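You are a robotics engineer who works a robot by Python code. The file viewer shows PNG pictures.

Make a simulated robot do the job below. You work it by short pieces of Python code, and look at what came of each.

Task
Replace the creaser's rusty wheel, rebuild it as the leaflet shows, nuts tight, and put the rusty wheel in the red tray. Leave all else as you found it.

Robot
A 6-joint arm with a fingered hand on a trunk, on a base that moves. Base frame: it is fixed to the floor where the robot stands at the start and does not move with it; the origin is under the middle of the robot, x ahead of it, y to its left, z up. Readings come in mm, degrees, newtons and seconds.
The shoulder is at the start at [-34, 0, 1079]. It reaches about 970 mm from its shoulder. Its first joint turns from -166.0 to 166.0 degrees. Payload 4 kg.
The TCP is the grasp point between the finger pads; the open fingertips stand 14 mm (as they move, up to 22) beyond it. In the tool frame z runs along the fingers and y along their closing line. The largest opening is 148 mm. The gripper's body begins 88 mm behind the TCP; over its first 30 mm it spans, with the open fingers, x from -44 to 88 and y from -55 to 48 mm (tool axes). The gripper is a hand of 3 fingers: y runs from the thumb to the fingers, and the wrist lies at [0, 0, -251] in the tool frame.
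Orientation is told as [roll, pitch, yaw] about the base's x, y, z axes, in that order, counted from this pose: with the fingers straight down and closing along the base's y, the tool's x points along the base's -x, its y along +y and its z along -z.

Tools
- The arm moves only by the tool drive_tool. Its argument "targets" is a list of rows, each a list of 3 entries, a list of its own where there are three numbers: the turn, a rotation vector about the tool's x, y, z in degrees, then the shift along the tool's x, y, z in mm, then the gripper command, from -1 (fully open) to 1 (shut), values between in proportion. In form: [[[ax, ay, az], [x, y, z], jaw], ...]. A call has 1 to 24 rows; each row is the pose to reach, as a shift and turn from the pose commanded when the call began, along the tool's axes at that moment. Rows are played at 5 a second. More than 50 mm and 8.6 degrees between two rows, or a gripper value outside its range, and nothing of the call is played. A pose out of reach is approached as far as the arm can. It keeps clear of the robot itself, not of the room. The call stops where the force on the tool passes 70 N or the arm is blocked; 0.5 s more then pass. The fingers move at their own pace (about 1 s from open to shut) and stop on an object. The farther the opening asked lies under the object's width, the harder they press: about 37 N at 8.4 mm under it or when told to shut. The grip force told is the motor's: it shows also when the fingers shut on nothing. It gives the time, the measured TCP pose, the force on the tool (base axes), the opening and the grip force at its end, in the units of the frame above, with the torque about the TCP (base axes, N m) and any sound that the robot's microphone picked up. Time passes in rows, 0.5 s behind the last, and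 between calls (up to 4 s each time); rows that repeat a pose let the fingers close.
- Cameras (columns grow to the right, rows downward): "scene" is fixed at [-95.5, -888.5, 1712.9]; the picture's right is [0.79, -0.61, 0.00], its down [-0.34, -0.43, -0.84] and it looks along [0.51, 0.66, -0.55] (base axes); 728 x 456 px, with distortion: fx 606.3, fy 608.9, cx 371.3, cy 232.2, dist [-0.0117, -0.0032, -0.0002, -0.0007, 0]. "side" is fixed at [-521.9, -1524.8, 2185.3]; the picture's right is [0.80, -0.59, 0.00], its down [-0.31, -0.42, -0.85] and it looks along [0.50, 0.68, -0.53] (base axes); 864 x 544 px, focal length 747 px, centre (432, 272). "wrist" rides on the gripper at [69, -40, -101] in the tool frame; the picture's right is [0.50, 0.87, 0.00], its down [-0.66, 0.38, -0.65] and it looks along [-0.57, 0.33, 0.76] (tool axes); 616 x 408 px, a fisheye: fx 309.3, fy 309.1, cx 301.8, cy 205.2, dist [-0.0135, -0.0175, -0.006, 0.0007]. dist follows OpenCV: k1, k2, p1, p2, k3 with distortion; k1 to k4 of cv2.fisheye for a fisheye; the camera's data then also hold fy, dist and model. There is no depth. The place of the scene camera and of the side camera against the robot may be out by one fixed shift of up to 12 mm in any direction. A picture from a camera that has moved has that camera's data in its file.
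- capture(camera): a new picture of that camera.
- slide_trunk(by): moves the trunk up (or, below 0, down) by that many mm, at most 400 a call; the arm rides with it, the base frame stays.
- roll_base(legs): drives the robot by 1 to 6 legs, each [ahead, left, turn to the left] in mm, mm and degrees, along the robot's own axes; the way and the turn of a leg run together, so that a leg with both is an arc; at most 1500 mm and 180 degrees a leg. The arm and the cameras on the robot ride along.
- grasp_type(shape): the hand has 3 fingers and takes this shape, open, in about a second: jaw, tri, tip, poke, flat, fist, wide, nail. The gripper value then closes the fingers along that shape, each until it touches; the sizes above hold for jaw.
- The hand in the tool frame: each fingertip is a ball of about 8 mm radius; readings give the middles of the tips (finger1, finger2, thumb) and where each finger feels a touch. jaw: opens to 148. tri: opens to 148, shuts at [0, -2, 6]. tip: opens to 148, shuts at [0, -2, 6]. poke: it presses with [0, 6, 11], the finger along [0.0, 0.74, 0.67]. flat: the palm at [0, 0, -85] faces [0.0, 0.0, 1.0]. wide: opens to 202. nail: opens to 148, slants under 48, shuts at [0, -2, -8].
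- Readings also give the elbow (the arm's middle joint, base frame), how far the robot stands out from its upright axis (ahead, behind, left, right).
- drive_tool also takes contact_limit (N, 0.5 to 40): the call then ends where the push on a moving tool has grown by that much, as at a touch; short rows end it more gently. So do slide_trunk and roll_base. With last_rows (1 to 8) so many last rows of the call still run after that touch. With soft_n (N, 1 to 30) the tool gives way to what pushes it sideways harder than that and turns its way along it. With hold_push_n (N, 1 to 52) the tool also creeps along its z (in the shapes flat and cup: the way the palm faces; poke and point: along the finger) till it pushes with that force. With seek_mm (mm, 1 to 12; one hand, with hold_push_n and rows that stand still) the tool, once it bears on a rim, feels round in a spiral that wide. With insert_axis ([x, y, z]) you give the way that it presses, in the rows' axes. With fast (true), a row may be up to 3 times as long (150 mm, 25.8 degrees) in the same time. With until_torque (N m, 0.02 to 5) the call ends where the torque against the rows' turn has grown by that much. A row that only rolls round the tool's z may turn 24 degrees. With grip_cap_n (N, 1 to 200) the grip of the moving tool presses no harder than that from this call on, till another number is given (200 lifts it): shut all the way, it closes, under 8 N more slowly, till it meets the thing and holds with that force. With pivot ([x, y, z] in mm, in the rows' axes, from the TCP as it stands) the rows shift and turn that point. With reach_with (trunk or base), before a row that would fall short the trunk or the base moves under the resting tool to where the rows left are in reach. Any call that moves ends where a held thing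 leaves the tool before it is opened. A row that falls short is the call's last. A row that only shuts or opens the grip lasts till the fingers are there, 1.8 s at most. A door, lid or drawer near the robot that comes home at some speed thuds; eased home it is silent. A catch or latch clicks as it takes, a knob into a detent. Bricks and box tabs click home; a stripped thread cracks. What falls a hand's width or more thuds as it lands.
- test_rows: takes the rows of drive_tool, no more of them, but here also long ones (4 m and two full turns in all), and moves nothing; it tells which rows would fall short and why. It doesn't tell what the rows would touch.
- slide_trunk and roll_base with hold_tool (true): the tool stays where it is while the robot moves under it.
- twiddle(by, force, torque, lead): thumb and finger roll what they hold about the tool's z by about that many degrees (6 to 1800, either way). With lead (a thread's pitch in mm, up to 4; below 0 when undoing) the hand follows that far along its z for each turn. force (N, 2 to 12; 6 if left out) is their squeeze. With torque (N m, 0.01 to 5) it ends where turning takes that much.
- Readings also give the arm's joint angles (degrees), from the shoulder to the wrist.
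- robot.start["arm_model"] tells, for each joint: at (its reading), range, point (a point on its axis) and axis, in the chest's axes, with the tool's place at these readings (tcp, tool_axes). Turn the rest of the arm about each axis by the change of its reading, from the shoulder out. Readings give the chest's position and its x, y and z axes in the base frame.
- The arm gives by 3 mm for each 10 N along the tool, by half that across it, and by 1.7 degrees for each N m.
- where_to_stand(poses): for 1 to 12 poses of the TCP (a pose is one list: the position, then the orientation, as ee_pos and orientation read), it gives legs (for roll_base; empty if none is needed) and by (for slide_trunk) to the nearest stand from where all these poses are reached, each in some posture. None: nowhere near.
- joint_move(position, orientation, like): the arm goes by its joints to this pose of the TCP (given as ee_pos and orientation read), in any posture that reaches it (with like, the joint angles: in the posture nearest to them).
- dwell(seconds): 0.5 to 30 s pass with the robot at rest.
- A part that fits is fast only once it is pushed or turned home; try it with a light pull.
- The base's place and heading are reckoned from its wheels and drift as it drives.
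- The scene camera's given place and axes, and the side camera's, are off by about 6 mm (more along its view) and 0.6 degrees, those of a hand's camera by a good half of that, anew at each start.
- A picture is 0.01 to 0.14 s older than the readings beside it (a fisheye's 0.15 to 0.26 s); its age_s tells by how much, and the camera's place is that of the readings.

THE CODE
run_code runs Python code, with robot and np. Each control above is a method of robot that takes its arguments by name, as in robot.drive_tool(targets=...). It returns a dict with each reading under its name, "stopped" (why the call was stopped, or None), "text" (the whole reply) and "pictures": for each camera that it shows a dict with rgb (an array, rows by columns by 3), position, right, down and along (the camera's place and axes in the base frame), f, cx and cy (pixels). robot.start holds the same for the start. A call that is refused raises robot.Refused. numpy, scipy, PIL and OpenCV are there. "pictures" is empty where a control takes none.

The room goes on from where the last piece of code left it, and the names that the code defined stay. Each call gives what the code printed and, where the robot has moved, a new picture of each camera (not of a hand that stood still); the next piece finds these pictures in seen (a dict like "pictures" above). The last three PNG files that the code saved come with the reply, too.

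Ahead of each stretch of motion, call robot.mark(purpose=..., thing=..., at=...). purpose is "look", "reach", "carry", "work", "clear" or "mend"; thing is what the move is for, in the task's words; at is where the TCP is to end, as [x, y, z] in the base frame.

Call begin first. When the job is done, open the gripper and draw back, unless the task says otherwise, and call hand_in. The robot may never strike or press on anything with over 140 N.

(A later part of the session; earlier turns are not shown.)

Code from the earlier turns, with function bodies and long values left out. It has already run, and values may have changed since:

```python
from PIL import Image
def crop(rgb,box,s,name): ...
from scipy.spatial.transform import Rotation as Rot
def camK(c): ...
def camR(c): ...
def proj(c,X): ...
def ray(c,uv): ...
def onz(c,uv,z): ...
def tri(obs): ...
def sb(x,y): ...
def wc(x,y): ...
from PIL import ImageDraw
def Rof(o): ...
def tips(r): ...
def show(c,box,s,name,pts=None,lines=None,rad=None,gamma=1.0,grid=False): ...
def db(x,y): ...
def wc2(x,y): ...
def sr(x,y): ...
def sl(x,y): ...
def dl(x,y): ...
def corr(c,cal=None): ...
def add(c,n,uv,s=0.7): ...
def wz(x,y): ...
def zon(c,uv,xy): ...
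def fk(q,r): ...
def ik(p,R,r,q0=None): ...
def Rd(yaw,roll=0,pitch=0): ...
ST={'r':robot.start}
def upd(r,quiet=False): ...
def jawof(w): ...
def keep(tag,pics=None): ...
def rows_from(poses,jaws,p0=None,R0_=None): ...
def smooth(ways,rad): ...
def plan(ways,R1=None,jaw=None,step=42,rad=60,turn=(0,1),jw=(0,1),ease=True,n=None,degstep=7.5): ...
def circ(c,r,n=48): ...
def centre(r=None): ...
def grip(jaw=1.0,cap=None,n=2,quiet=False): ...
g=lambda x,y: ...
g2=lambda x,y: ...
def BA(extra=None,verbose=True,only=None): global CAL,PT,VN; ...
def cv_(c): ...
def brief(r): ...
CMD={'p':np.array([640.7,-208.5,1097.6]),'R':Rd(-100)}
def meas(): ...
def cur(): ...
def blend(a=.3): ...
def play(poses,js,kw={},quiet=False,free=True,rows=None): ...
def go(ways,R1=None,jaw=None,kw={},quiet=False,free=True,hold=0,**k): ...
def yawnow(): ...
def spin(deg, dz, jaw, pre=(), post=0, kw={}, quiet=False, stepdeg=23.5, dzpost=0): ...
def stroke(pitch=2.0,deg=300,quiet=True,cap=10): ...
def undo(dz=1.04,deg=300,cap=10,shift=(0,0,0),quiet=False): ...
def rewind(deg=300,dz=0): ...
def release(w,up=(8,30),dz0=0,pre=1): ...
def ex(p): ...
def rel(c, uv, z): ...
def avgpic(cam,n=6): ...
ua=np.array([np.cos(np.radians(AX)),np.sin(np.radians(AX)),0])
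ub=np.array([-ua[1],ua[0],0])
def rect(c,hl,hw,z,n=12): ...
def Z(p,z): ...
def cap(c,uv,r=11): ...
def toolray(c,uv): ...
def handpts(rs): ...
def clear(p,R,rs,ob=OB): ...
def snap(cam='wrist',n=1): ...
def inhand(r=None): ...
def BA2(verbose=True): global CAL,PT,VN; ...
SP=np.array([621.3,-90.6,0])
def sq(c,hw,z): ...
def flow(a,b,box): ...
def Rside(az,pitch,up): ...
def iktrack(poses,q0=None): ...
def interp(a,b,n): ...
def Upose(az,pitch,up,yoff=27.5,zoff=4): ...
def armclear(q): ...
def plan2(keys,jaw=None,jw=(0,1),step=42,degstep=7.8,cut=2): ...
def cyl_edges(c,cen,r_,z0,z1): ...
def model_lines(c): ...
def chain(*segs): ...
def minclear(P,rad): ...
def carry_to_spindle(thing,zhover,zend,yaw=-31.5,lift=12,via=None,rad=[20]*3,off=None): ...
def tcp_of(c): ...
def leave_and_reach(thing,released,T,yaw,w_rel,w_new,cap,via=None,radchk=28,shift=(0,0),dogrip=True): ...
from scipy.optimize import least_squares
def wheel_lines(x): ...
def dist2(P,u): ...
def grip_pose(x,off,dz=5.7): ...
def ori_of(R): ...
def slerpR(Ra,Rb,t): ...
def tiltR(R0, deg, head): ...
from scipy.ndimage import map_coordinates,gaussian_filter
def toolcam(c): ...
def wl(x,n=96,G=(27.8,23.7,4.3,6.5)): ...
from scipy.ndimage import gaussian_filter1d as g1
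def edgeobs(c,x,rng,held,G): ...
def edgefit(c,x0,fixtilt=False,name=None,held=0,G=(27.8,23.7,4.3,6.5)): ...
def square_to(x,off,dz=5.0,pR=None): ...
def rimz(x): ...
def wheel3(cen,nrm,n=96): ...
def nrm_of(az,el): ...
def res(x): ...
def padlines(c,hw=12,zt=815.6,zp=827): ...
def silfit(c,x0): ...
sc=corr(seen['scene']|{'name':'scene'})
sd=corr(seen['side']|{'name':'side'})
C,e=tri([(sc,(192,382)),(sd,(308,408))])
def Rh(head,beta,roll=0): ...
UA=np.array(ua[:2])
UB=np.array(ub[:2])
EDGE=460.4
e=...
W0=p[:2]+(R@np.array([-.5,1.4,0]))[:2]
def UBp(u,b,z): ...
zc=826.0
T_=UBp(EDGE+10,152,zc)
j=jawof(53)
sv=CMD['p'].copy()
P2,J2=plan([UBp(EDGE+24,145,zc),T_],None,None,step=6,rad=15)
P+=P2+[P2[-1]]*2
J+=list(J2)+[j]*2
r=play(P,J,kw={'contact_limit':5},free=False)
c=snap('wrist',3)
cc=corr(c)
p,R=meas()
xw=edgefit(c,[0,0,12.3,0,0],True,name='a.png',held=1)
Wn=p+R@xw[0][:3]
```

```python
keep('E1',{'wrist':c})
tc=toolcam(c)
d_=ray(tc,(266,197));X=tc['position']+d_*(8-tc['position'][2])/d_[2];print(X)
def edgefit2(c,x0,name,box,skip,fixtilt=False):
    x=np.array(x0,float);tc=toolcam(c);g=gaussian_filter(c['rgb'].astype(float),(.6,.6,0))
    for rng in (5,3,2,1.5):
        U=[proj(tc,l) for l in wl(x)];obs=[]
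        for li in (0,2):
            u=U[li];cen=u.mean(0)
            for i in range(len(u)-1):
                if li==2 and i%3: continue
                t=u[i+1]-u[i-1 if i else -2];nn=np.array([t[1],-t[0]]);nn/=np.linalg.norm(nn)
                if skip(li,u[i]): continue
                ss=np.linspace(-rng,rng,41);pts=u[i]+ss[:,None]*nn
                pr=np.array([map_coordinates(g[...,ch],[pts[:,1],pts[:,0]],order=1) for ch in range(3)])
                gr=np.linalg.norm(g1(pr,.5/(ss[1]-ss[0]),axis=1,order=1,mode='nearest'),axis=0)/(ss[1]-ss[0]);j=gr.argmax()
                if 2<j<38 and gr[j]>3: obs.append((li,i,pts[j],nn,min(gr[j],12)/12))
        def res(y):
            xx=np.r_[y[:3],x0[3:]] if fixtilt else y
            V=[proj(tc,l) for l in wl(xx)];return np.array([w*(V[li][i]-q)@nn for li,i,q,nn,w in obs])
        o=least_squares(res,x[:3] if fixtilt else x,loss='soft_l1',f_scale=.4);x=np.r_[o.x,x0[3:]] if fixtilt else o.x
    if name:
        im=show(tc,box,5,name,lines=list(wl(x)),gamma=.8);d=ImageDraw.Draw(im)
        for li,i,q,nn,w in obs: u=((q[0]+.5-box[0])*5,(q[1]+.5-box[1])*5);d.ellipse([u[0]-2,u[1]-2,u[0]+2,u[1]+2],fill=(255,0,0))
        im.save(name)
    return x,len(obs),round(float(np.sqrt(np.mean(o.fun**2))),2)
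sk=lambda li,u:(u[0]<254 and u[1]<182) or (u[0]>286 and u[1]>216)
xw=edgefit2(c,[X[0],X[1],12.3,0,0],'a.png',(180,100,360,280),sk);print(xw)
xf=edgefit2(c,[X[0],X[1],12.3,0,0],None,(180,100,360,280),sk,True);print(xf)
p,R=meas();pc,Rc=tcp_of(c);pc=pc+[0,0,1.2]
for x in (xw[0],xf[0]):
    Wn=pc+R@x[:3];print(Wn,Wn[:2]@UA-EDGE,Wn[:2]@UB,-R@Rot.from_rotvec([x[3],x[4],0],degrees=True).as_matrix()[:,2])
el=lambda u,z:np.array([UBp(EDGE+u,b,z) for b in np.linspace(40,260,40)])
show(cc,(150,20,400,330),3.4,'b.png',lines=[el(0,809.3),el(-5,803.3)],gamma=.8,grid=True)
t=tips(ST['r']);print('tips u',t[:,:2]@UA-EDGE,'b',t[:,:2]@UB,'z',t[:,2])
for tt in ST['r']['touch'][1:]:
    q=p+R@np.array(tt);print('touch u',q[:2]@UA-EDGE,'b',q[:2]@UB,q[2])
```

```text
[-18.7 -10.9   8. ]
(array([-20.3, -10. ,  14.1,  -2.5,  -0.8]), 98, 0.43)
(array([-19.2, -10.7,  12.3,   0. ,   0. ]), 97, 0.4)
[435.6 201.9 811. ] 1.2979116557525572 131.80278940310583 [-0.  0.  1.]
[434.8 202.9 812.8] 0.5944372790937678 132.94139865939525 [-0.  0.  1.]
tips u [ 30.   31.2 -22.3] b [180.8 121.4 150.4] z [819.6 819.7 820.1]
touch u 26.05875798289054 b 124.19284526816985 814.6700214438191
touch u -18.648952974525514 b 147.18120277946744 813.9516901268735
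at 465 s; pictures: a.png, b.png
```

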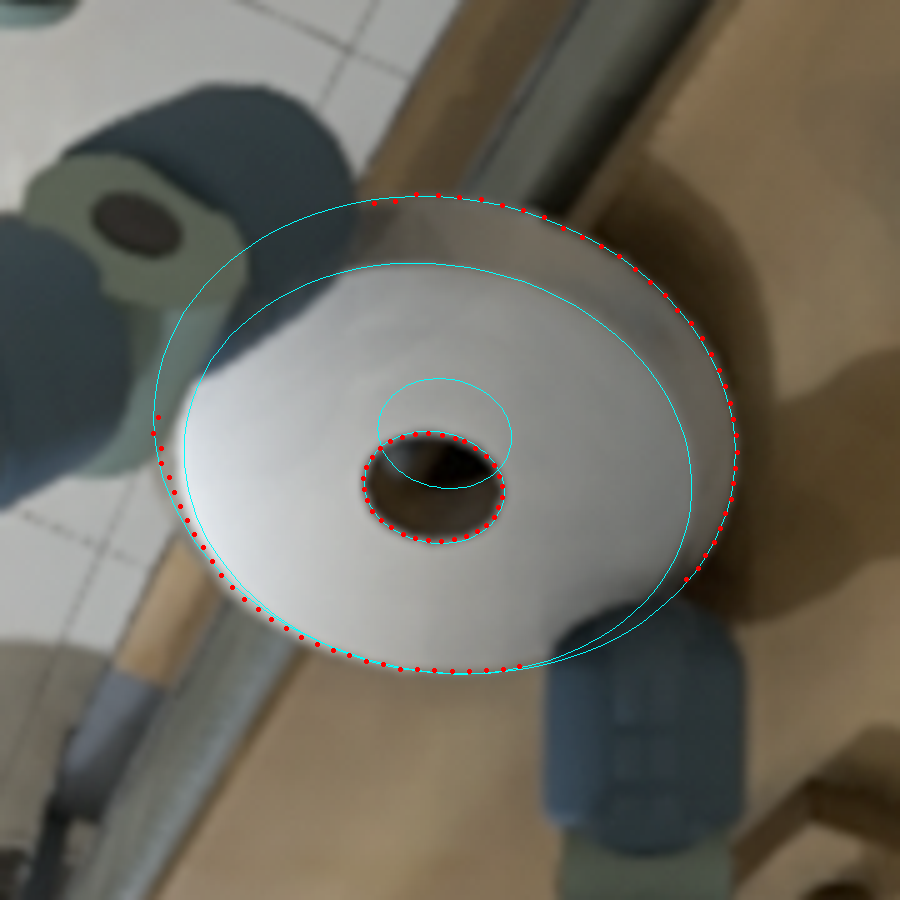

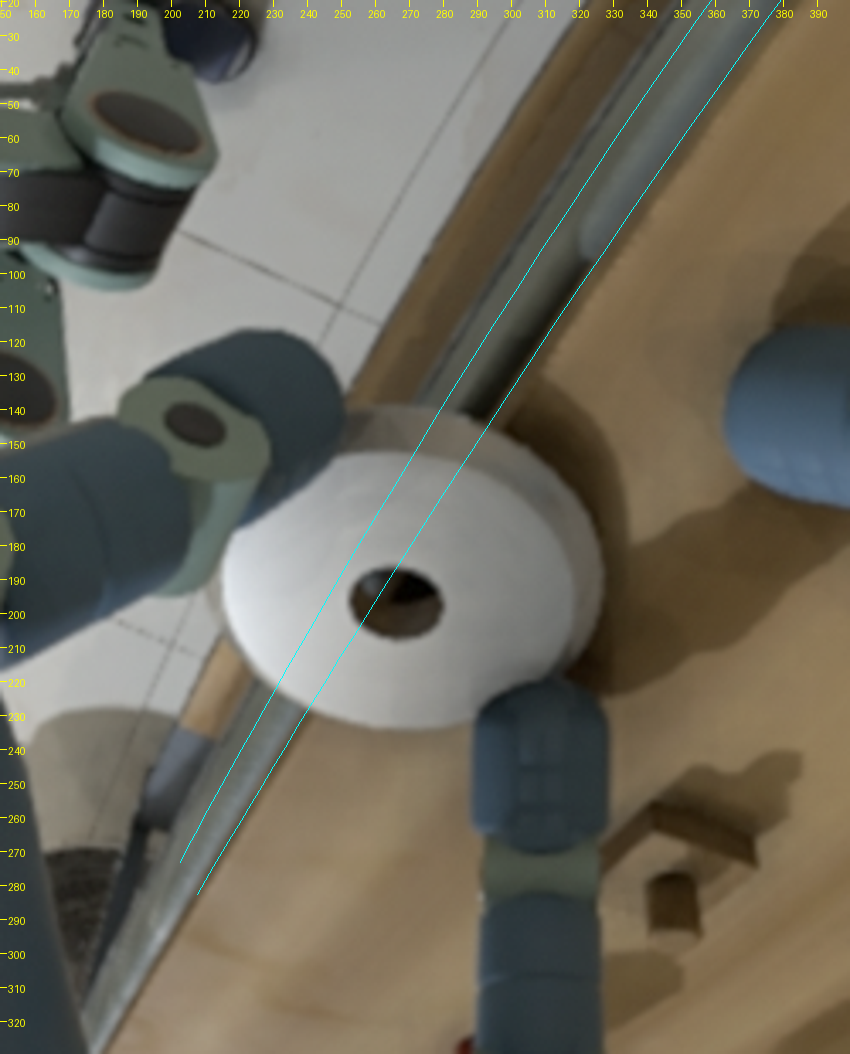

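```python
p,R=cur();d=np.r_[9*UA-7*UB,0]
robot.mark(purpose="mend",thing="wheel",at=(p+d).round(1).tolist())
ts=[.12,.26,.42,.58,.74,.88,1,1,1]
r=play([(p+d*t,R) for t in ts],[ST['jaw']]*len(ts),free=False)
def wheel_state(x0,box=(180,100,360,280),skip=None):
    global c,cc
    c=snap('wrist',3);cc=corr(c)
    xw=edgefit2(c,x0,None,box,skip or sk);xf=edgefit2(c,np.r_[xw[0][:3],0,0],'a.png',box,skip or sk,True);print(xw,xf)
    p,R=meas();pc=tcp_of(c)[0]+[0,0,1.2]
    for x in (xw[0],xf[0]):
        Wn=pc+R@x[:3];print(Wn,'u',round(Wn[:2]@UA-EDGE,1),'b',round(Wn[:2]@UB,1))
    show(cc,(150,20,400,330),3.4,'b.png',lines=[el(0,809.3),el(-5,803.3)],gamma=.8,grid=True)
    return xf[0],Wn
xf_,Wn=wheel_state([-18.5,-11,12.3,0,0])
```

```text
t 467.0 pos [451.5, 218.9, 826.4] ori [0.1, 0.1, -80.9] F [-0.63, 0.22, 0.47] T [-0.02, -0.02, 0.0] w 52.2 gf 0.0 stop None {}
   tips [[30.1, 17.8, 6.1], [-30.4, 16.9, 6.0], [-0.8, -34.3, 6.3]] touch None
(array([-14.2, -13.7,   4.8, -17.4,   6.8]), 19, 0.43) (array([-18.8, -14.1,  10.1,   0. ,   0. ]), 18, 0.38)
[441.2 202.6 820.5] u 6.9 b 131.7
[441.5 198.1 815.2] u 6.5 b 127.1
at 468 s; pictures: scene, wrist, side, a.png, b.png
```

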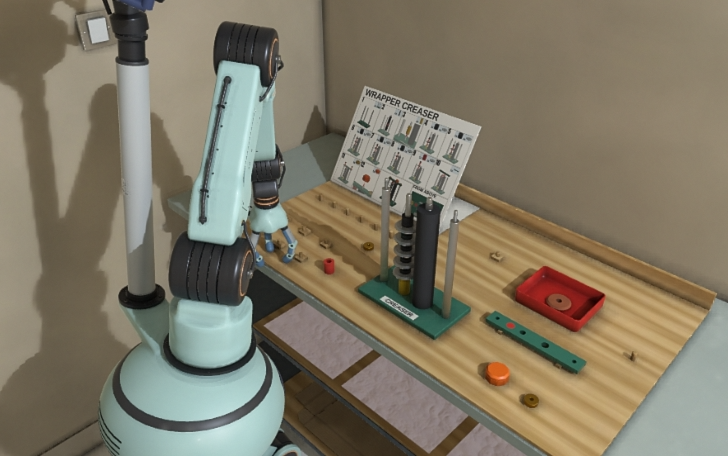

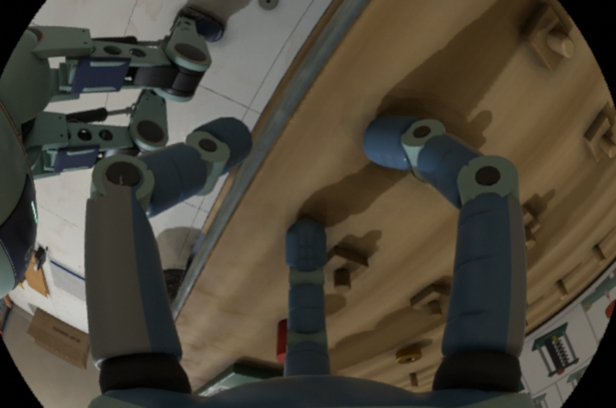

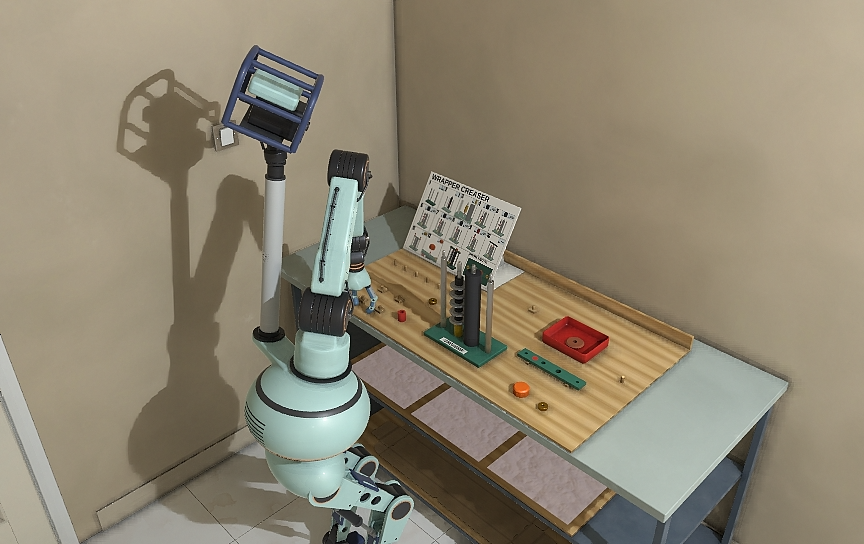

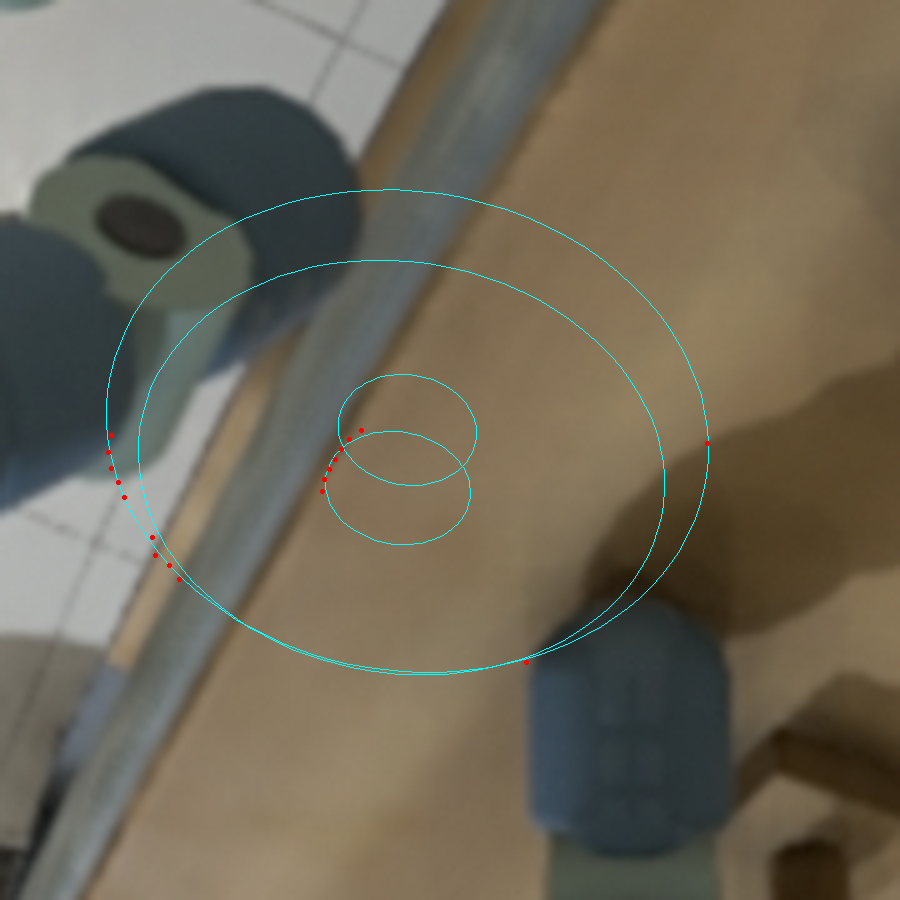

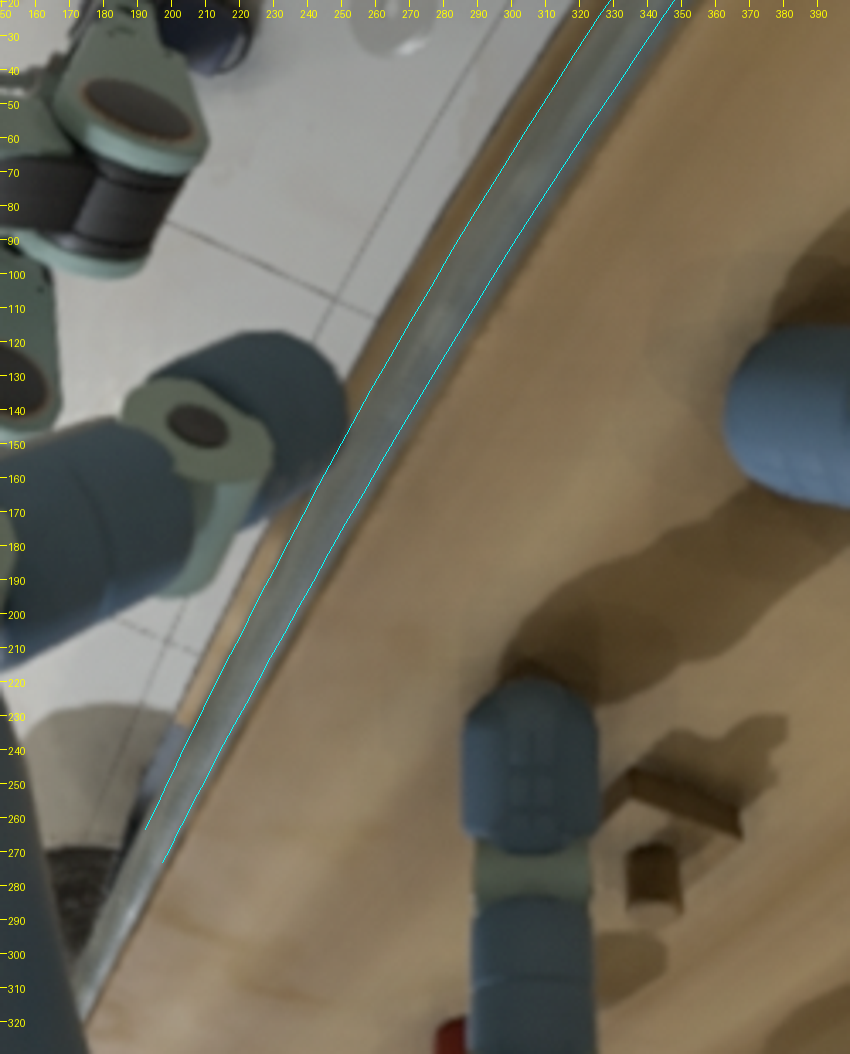

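```python
print(ST['r']['text'])
r=robot.dwell(seconds=1.5);upd(r);print(r['text'][-300:])
c=snap('wrist',3);cc=corr(c);keep('F1',{'wrist':c})
show(cc,(0,0,400,260),3.2,'a.png',grid=True,gamma=.8)
s2=snap('side',3);show(corr(s2),(100,380,500,544),3,'b.png',grid=False,gamma=.7)
```

```text
clock: 467.0
ee_pos: [451.5, 218.9, 826.4]
orientation: [0.1, 0.1, -80.9]
force: [0.8, -0.6, -0.9]
mean force: [-0.63, 0.22, 0.47]
torque: [-0.02, -0.02, 0.0]
grip_width: 52.2
grip_force: 0.0
shape: jaw
fingertips: [[30.1, 17.8, 6.1], [-30.4, 16.9, 6.0], [-0.8, -34.3, 6.3]]
joint angles: [-48.3, 24.6, 0.0, 126.4, -17.9, 23.6, 55.6]
elbow: [370.9, 68.5, 1377.4]
joints allow a turn about the tool's z of: [110.0, -230.0]
trunk travel left (down, up): [-231.0, 86.0]
robot x, y, heading: [223.5, -75.3, 0.3]
stands out: [283.0, 300.0, 380.0, 260.0]
chest position: [161.4, -76.2, 1084.2]
chest axes: [[0.9862, 0.006, -0.1656], [-0.0061, 1.0, 0.0], [0.1656, 0.001, 0.9862]]
t 469.4 pos [451.4, 219.0, 826.5] ori [0.0, -0.1, -80.8] F [-0.14, -0.08, 0.11] T [-0.04, 0.03, 0.02] w 52.7 gf 0.0 stop None {}
   tips [[30.1, 17.8, 6.1], [-30.4, 16.9, 6.0], [-0.8, -34.3, 6.3]] touch None
 -17.9, 23.6, 55.7]
elbow: [370.9, 68.5, 1377.4]
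trunk travel left (down, up): [-231.0, 86.0]
robot x, y, heading: [223.5, -75.3, 0.4]
stands out: [283.0, 300.0, 380.0, 260.0]
chest position: [161.5, -76.2, 1084.3]
chest axes: [[0.9862, 0.0061, -0.1656], [-0.0061, 1.0, 0.0], [0.1656, 0.001, 0.9862]]
at 469 s; pictures: scene, wrist, side, a.png, b.png
```

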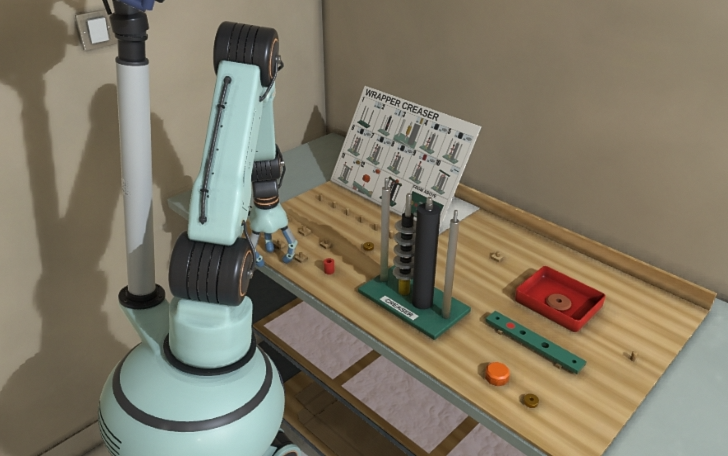

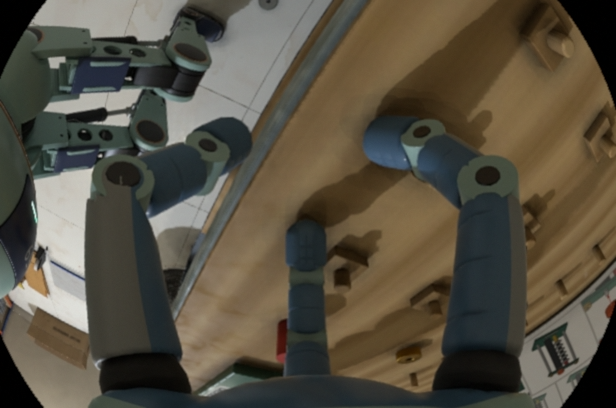

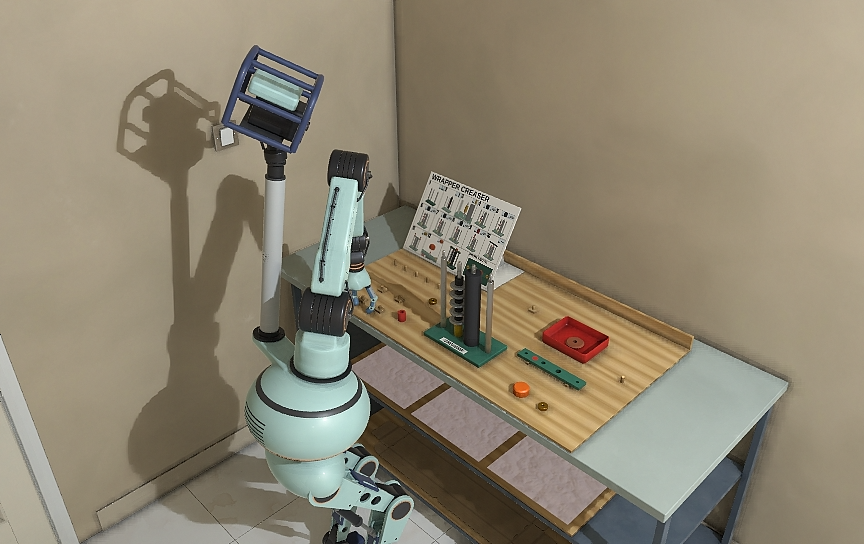

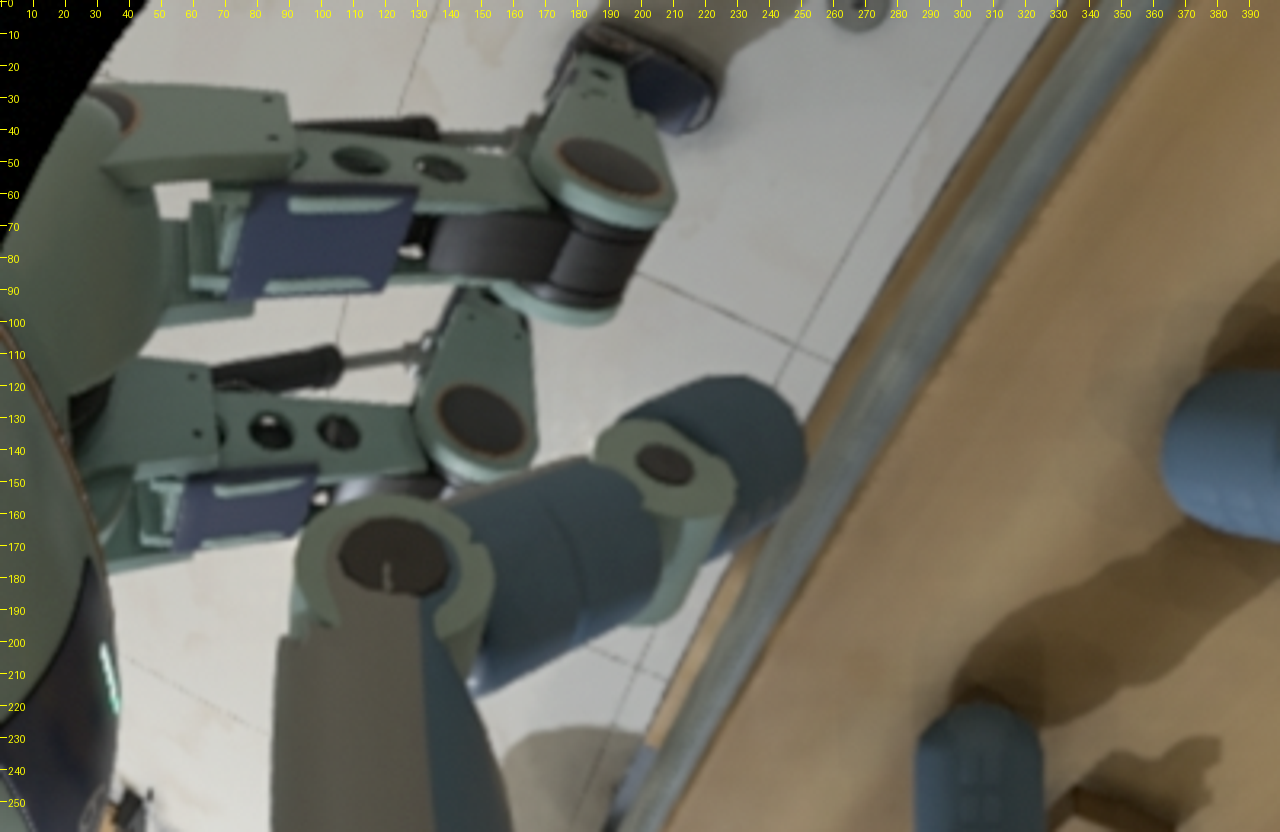

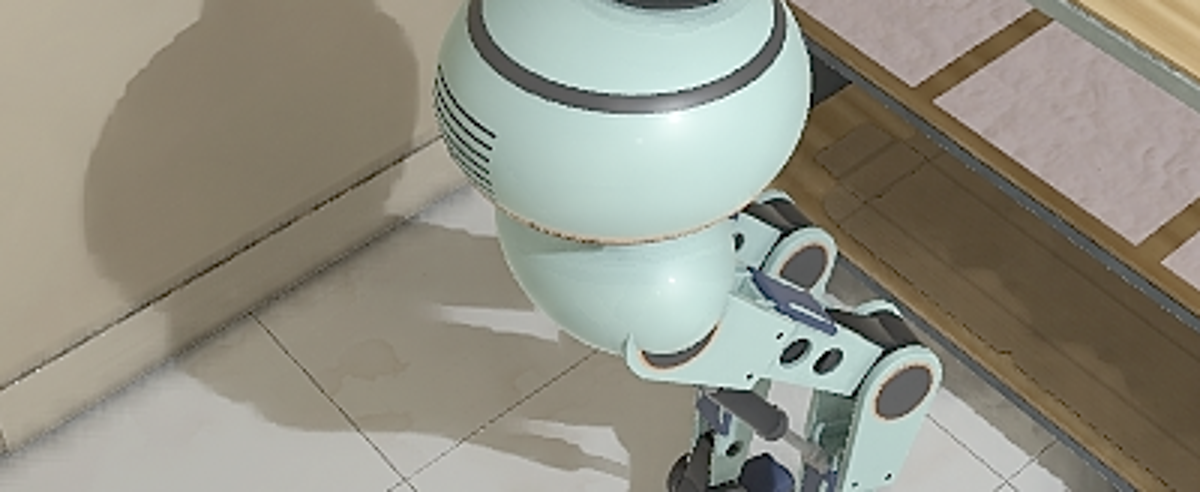

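```python
WFL=onz(cc,(267.8,1.5),8);print('wheel on floor',WFL)
print('foot tip',onz(cc,(215,40),30),onz(cc,(222,28),10),'knee',onz(cc,(192,60),330))
show(cc,(230,0,310,30),12,'a.png',lines=[circ(Z(WFL,4.4),27.5)],grid=True,gamma=.8)
print(robot.start.keys())
for yaw in (-30,-81):
    w=robot.where_to_stand(poses=[[WFL[0],WFL[1],14,0,0,yaw],[WFL[0],WFL[1],100,0,0,yaw]]);print(w['text'])
```

```text
wheel on floor [354.5 189.2   8. ]
foot tip [299.6  11.   30. ] [293.8  48.1  10. ] knee [316.4  39.2 330. ]
dict_keys(['stopped', 'text', 'clock', 'ee_pos', 'orientation', 'force', 'torque', 'grip_width', 'grip_force', 'shape', 'fingertips', 'joint angles', 'elbow', 'trunk travel left (down, up)', 'robot x, y, heading', 'stands out', 'chest position', 'chest axes', 'pictures', 'arm_model'])
legs: None
by: None
legs: None
by: None
at 469 s; pictures: scene, wrist, side, a.png
```

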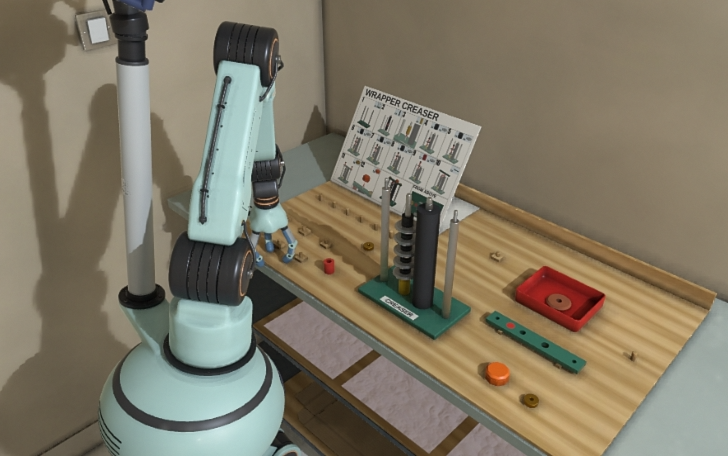

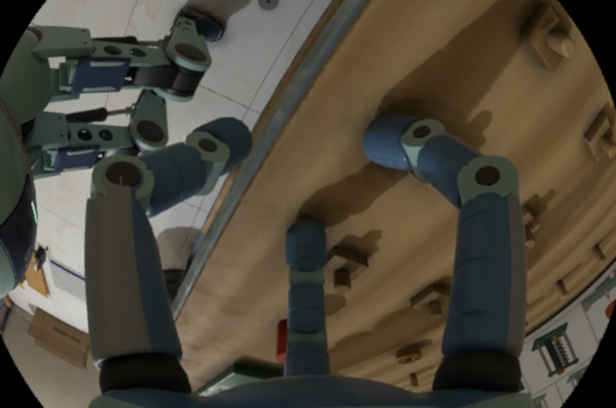

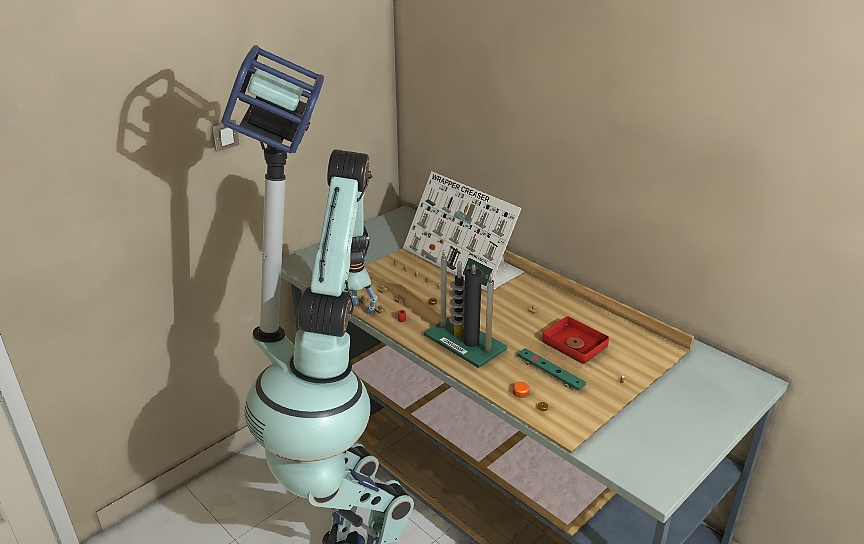

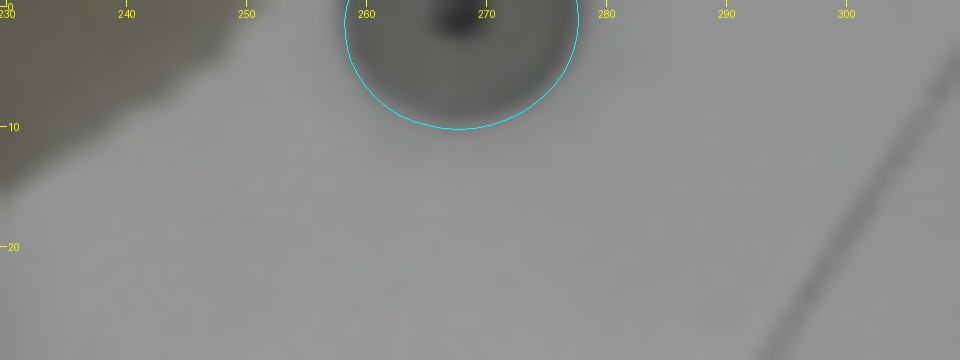

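```python
import time
t0=time.time()
for z in (400,300,200,150,100,60,30,14):
    w=robot.where_to_stand(poses=[[WFL[0],WFL[1],z,0,0,0]]);print(z,w['text'].replace('\n',' '))
print(time.time()-t0)
p_,R_,Jp=fk(np.array(ST['r']['joint angles']),ST['r']);print(Jp.round(),np.linalg.norm(Jp[3]-Jp[1]),np.linalg.norm(Jp[5]-Jp[3]),np.linalg.norm(p_-Jp[5]))
```

```text
400 legs: [] by: 0.0
300 legs: [] by: -100.0
200 legs: [] by: -200.0
150 legs: [] by: -200.0
100 legs: None by: None
60 legs: None by: None
30 legs: None by: None
14 legs: None by: None
4.245166063308716
[[ 163.  -76.  914.]
 [ 191.  -76. 1079.]
 [ 238.  -41. 1175.]
 [ 369.   67. 1378.]
 [ 413.  132. 1292.]
 [ 453.  218. 1076.]
 [ 453.  218. 1006.]] 376.34572792625454 347.676730613216 250.74314504081454
at 469 s; pictures: scene, wrist, side
```

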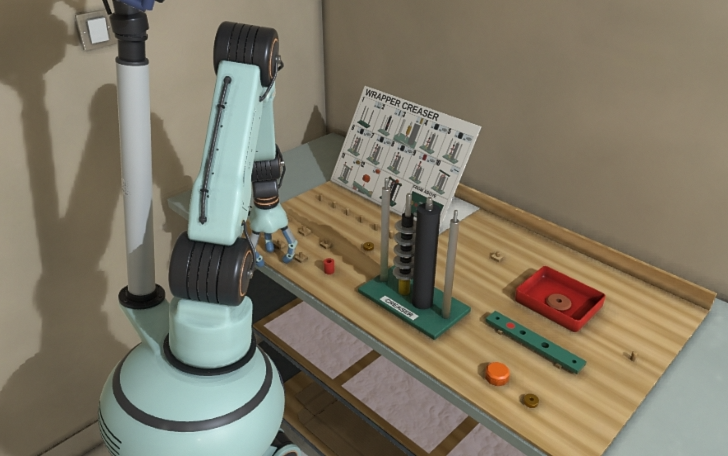

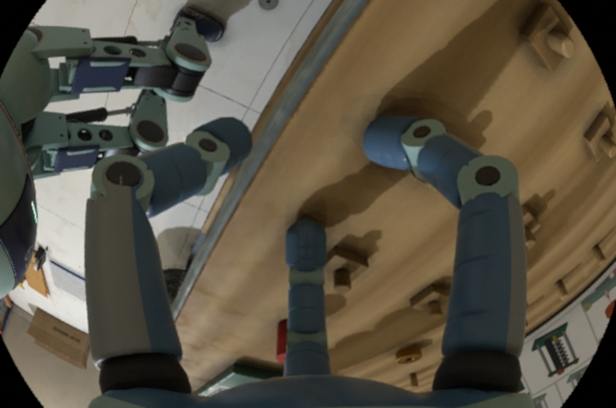

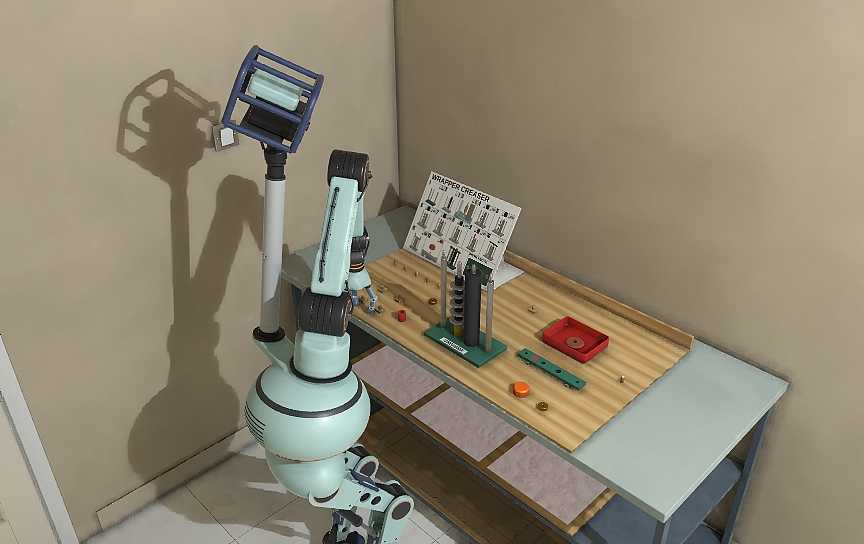

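```python
for d in (200,300,400,500):
    out=[]
    for z in (120,80,40,14):
        w=robot.where_to_stand(poses=[[223.5+d,-75,z,0,0,0]]);out.append((z,w['legs'],w['by']))
    print(d,out)
p,R=cur()
for tgt in ([523,-75,14],[450,100,14]):
    t=robot.test_rows(targets=rows_from([(np.array(tgt,float),Rd(0))],[0]));print(t['text'])
```

```text
200 [(120, [[0.0, -75.0, 0.0], [0.0, 0.0, 15.0]], -100.0), (80, None, None), (40, None, None), (14, None, None)]
300 [(120, [], -200.0), (80, None, None), (40, None, None), (14, None, None)]
400 [(120, [], -200.0), (80, [], -200.0), (40, None, None), (14, None, None)]
500 [(120, None, None), (80, None, None), (40, None, None), (14, None, None)]
would fall short: row 1 (row 1: the arm can't take that pose from this posture; short by 236.0 mm and 22.0 degrees; no clear posture reaches the last pose from here; with reach_with the robot looks for a place from which the rows are in reach)
fingertips at the last pose, as now bent (base frame): [[494.0, -57.0, 8.0], [554.0, -58.0, 8.0], [524.0, -109.0, 8.0]]
would fall short: row 1 (row 1: joint 2 at its end (1 is at the shoulder); short by 222.0 mm and 22.0 degrees; no clear posture reaches the last pose from here; with reach_with the robot looks for a place from which the rows are in reach)
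fingertips at the last pose, as now bent (base frame): [[421.0, 118.0, 7.0], [481.0, 117.0, 7.0], [451.0, 66.0, 7.0]]
at 469 s; pictures: scene, wrist, side
```

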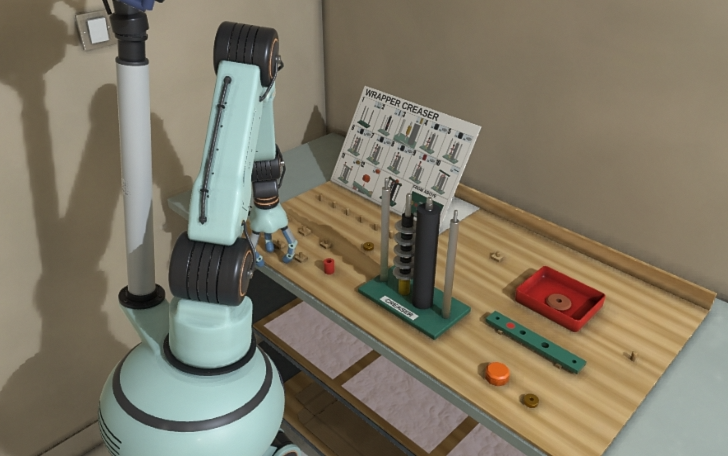

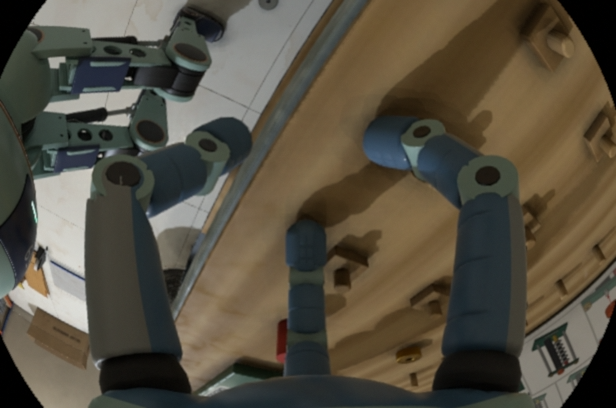

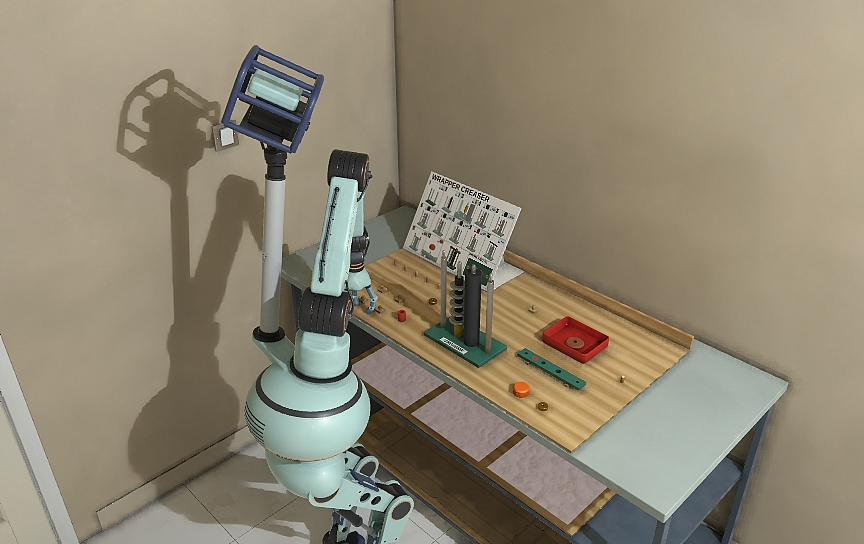

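```python
t0=time.time()
def ok(dx,dy,z,ori=(0,0,0)):
    w=robot.where_to_stand(poses=[[223.5+dx,-75.3+dy,z,*ori]]);return w['legs']==[] , w
res_={}
for dy in (0,100,200,275):
    row=[]
    for dx in (50,125,200,275,325,375):
        lo=None
        for z in (110,70,45,20):
            a,w=ok(dx,dy,z,(0,0,180))
            if not a: break
            lo=z
        row.append(lo)
    print(dy,row,round(time.time()-t0))
    if time.time()-t0>150: break
```

```text
0 [None, None, 110, 110, 45, 70] 5
100 [None, None, None, 110, 45, 70] 15
200 [110, 110, 110, 45, 70, 110] 21
275 [110, 110, 45, 70, 110, None] 27
at 469 s; pictures: scene, wrist, side
```

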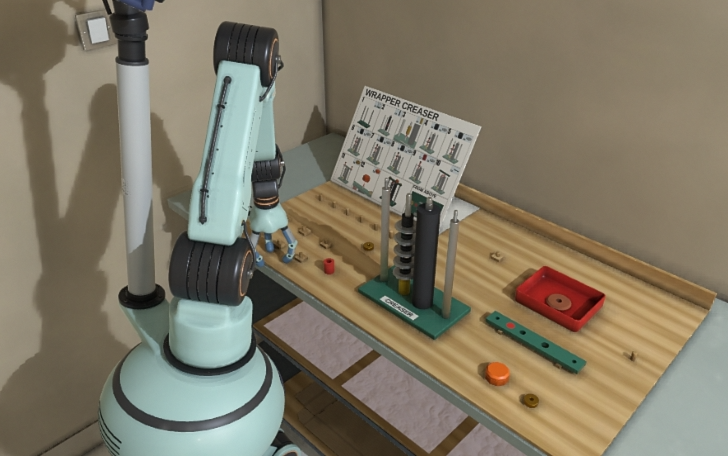

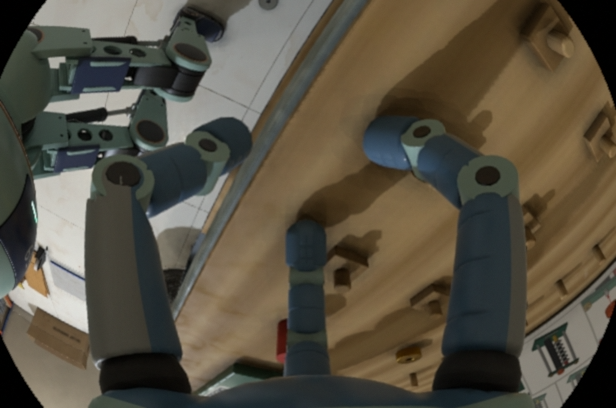

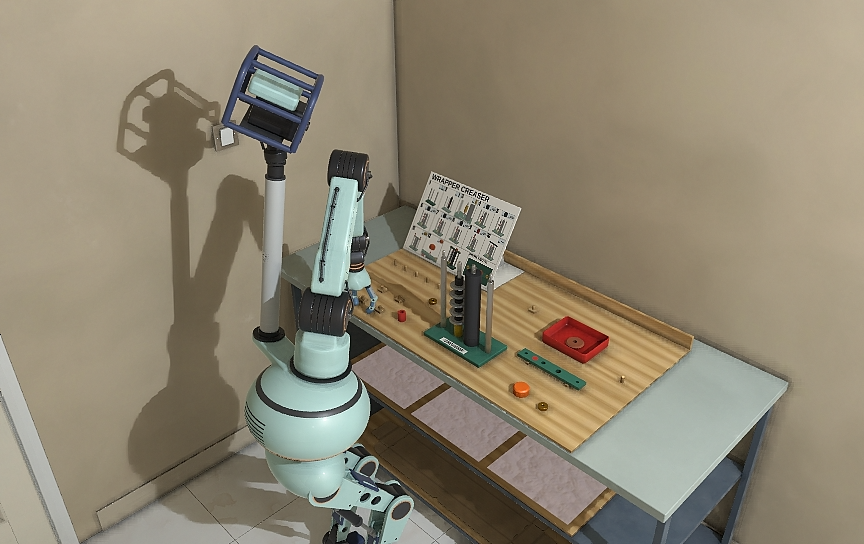

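```python
t0=time.time()
for ang in (0,20,40,55):
    row=[]
    for rad in (290,305,320,335,350):
        dx,dy=rad*np.cos(np.radians(ang)),rad*np.sin(np.radians(ang))
        lo,hi=0,96
        if not ok(dx,dy,hi,(0,0,180))[0]: row.append(None);continue
        while hi-lo>3:
            m=(lo+hi)/2
            if ok(dx,dy,m,(0,0,180))[0]: hi=m
            else: lo=m
        row.append(hi)
    print(ang,row,round(time.time()-t0))
```

```text
0 [None, None, 63.0, 36.0, 45.0] 6
20 [None, None, 90.0, 33.0, 42.0] 14
40 [None, None, 90.0, 33.0, 42.0] 21
55 [None, None, 72.0, 30.0, 39.0] 27
at 469 s; pictures: scene, wrist, side
```

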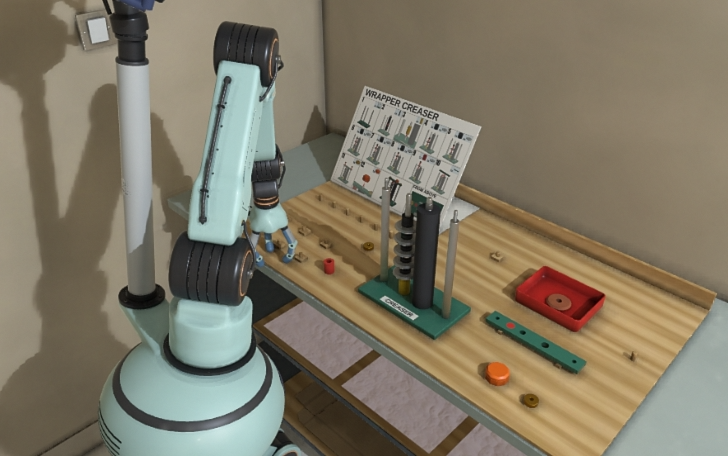

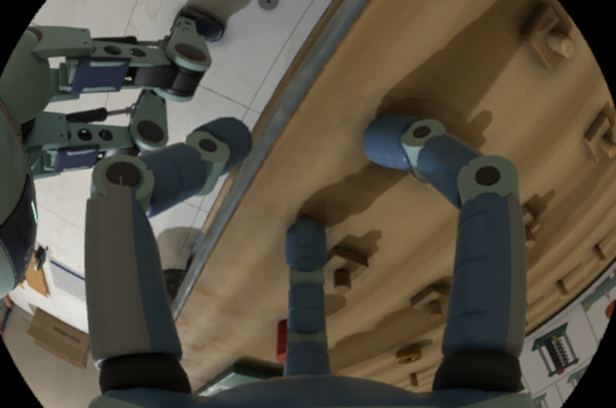

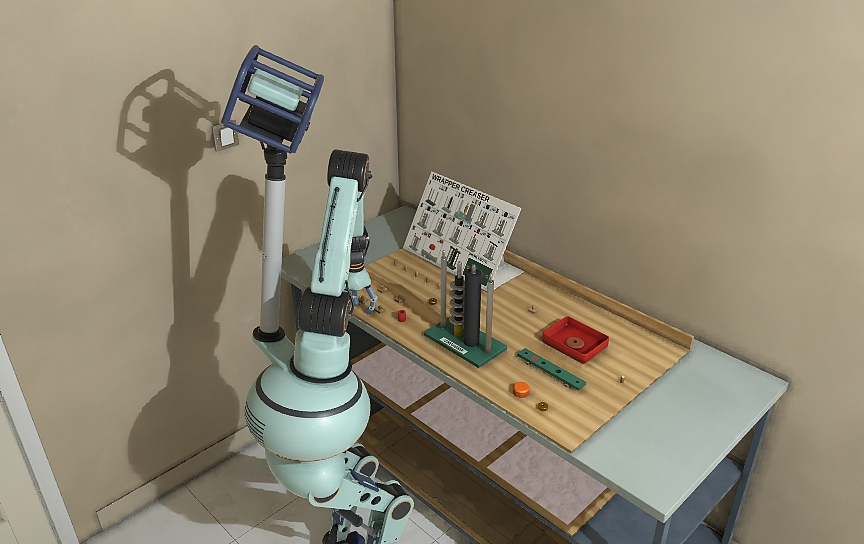

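```python
p,R=cur()
robot.mark(purpose="mend",thing="wheel",at=[float(WFL[0]),float(WFL[1]),10.0])
r=go([p+[0,0,25],np.array([470,190,885.])],Rd(-31.5),jawof(100),step=25,rad=20,jw=(.4,1))
r=robot.grasp_type(shape='nail');upd(r);ST['jaw']=-1
NP={}
for w in (72,58,46):
    r=robot.drive_tool(targets=[[[0,0,0],[0,0,0],jawof(w)]]*2,grip_cap_n=12);ST['jaw']=jawof(w);upd(r)
    NP[w]=(r,snap('scene',3),snap('wrist',2))
ims=[]
for w in NP:
    r_,s_,c_=NP[w];u=proj(corr(s_),np.array(r_['ee_pos']))[0].astype(int)
    ims.append(np.array(show(corr(s_),(u[0]-30,u[1]-45,u[0]+30,u[1]+20),8,'t.png',pts=tips(r_),rad=8)))
Image.fromarray(np.hstack(ims)).save('a.png')
Image.fromarray(np.hstack([np.array(show(NP[w][2],(170,90,450,330),2,'t.png')) for w in NP])).save('b.png')
```

```text
t 471.7 pos [470.4, 190.1, 884.7] ori [0.2, 0.0, -31.5] F [0.5, 1.1, -0.7] T [0.02, 0.02, -0.01] w 98.4 gf 0.1 stop None {}
   tips [[49.5, 28.5, 6.2], [-49.6, 29.3, 6.0], [0.5, -58.1, 6.2]] touch None
t 472.6 pos [470.4, 190.2, 884.6] ori [0.1, -0.1, -31.6] F [-0.6, 0.1, 0.0] T [-0.01, -0.01, 0.02] w 144.7 gf 0.1 stop None {}
   tips [[71.2, 40.5, 6.4], [-71.4, 41.1, 6.3], [-0.1, -82.3, 6.4]] touch None
t 474.8 pos [470.4, 190.2, 884.6] ori [0.1, -0.1, -31.6] F [0.03, 0.04, -0.12] T [0.02, -0.01, 0.0] w 71.8 gf 0.1 stop None {}
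   tips [[36.0, 22.7, 5.8], [-37.8, 22.4, 6.2], [-0.3, -43.7, 5.8]] touch None
t 476.2 pos [470.4, 190.2, 884.6] ori [0.1, -0.1, -31.6] F [-0.12, -0.01, -0.02] T [-0.01, 0.0, 0.0] w 56.5 gf 0.1 stop None {}
   tips [[31.8, 18.3, -2.1], [-32.2, 17.5, -2.2], [-0.4, -36.9, -2.2]] touch None
t 477.4 pos [470.4, 190.2, 884.6] ori [0.1, -0.1, -31.6] F [0.04, -0.01, -0.05] T [-0.02, -0.03, 0.03] w 47.0 gf 0.0 stop None {}
   tips [[26.0, 15.1, -7.9], [-26.4, 15.1, -8.2], [0.0, -31.0, -8.3]] touch None
at 477 s; pictures: scene, wrist, side, a.png, t.png, b.png
```

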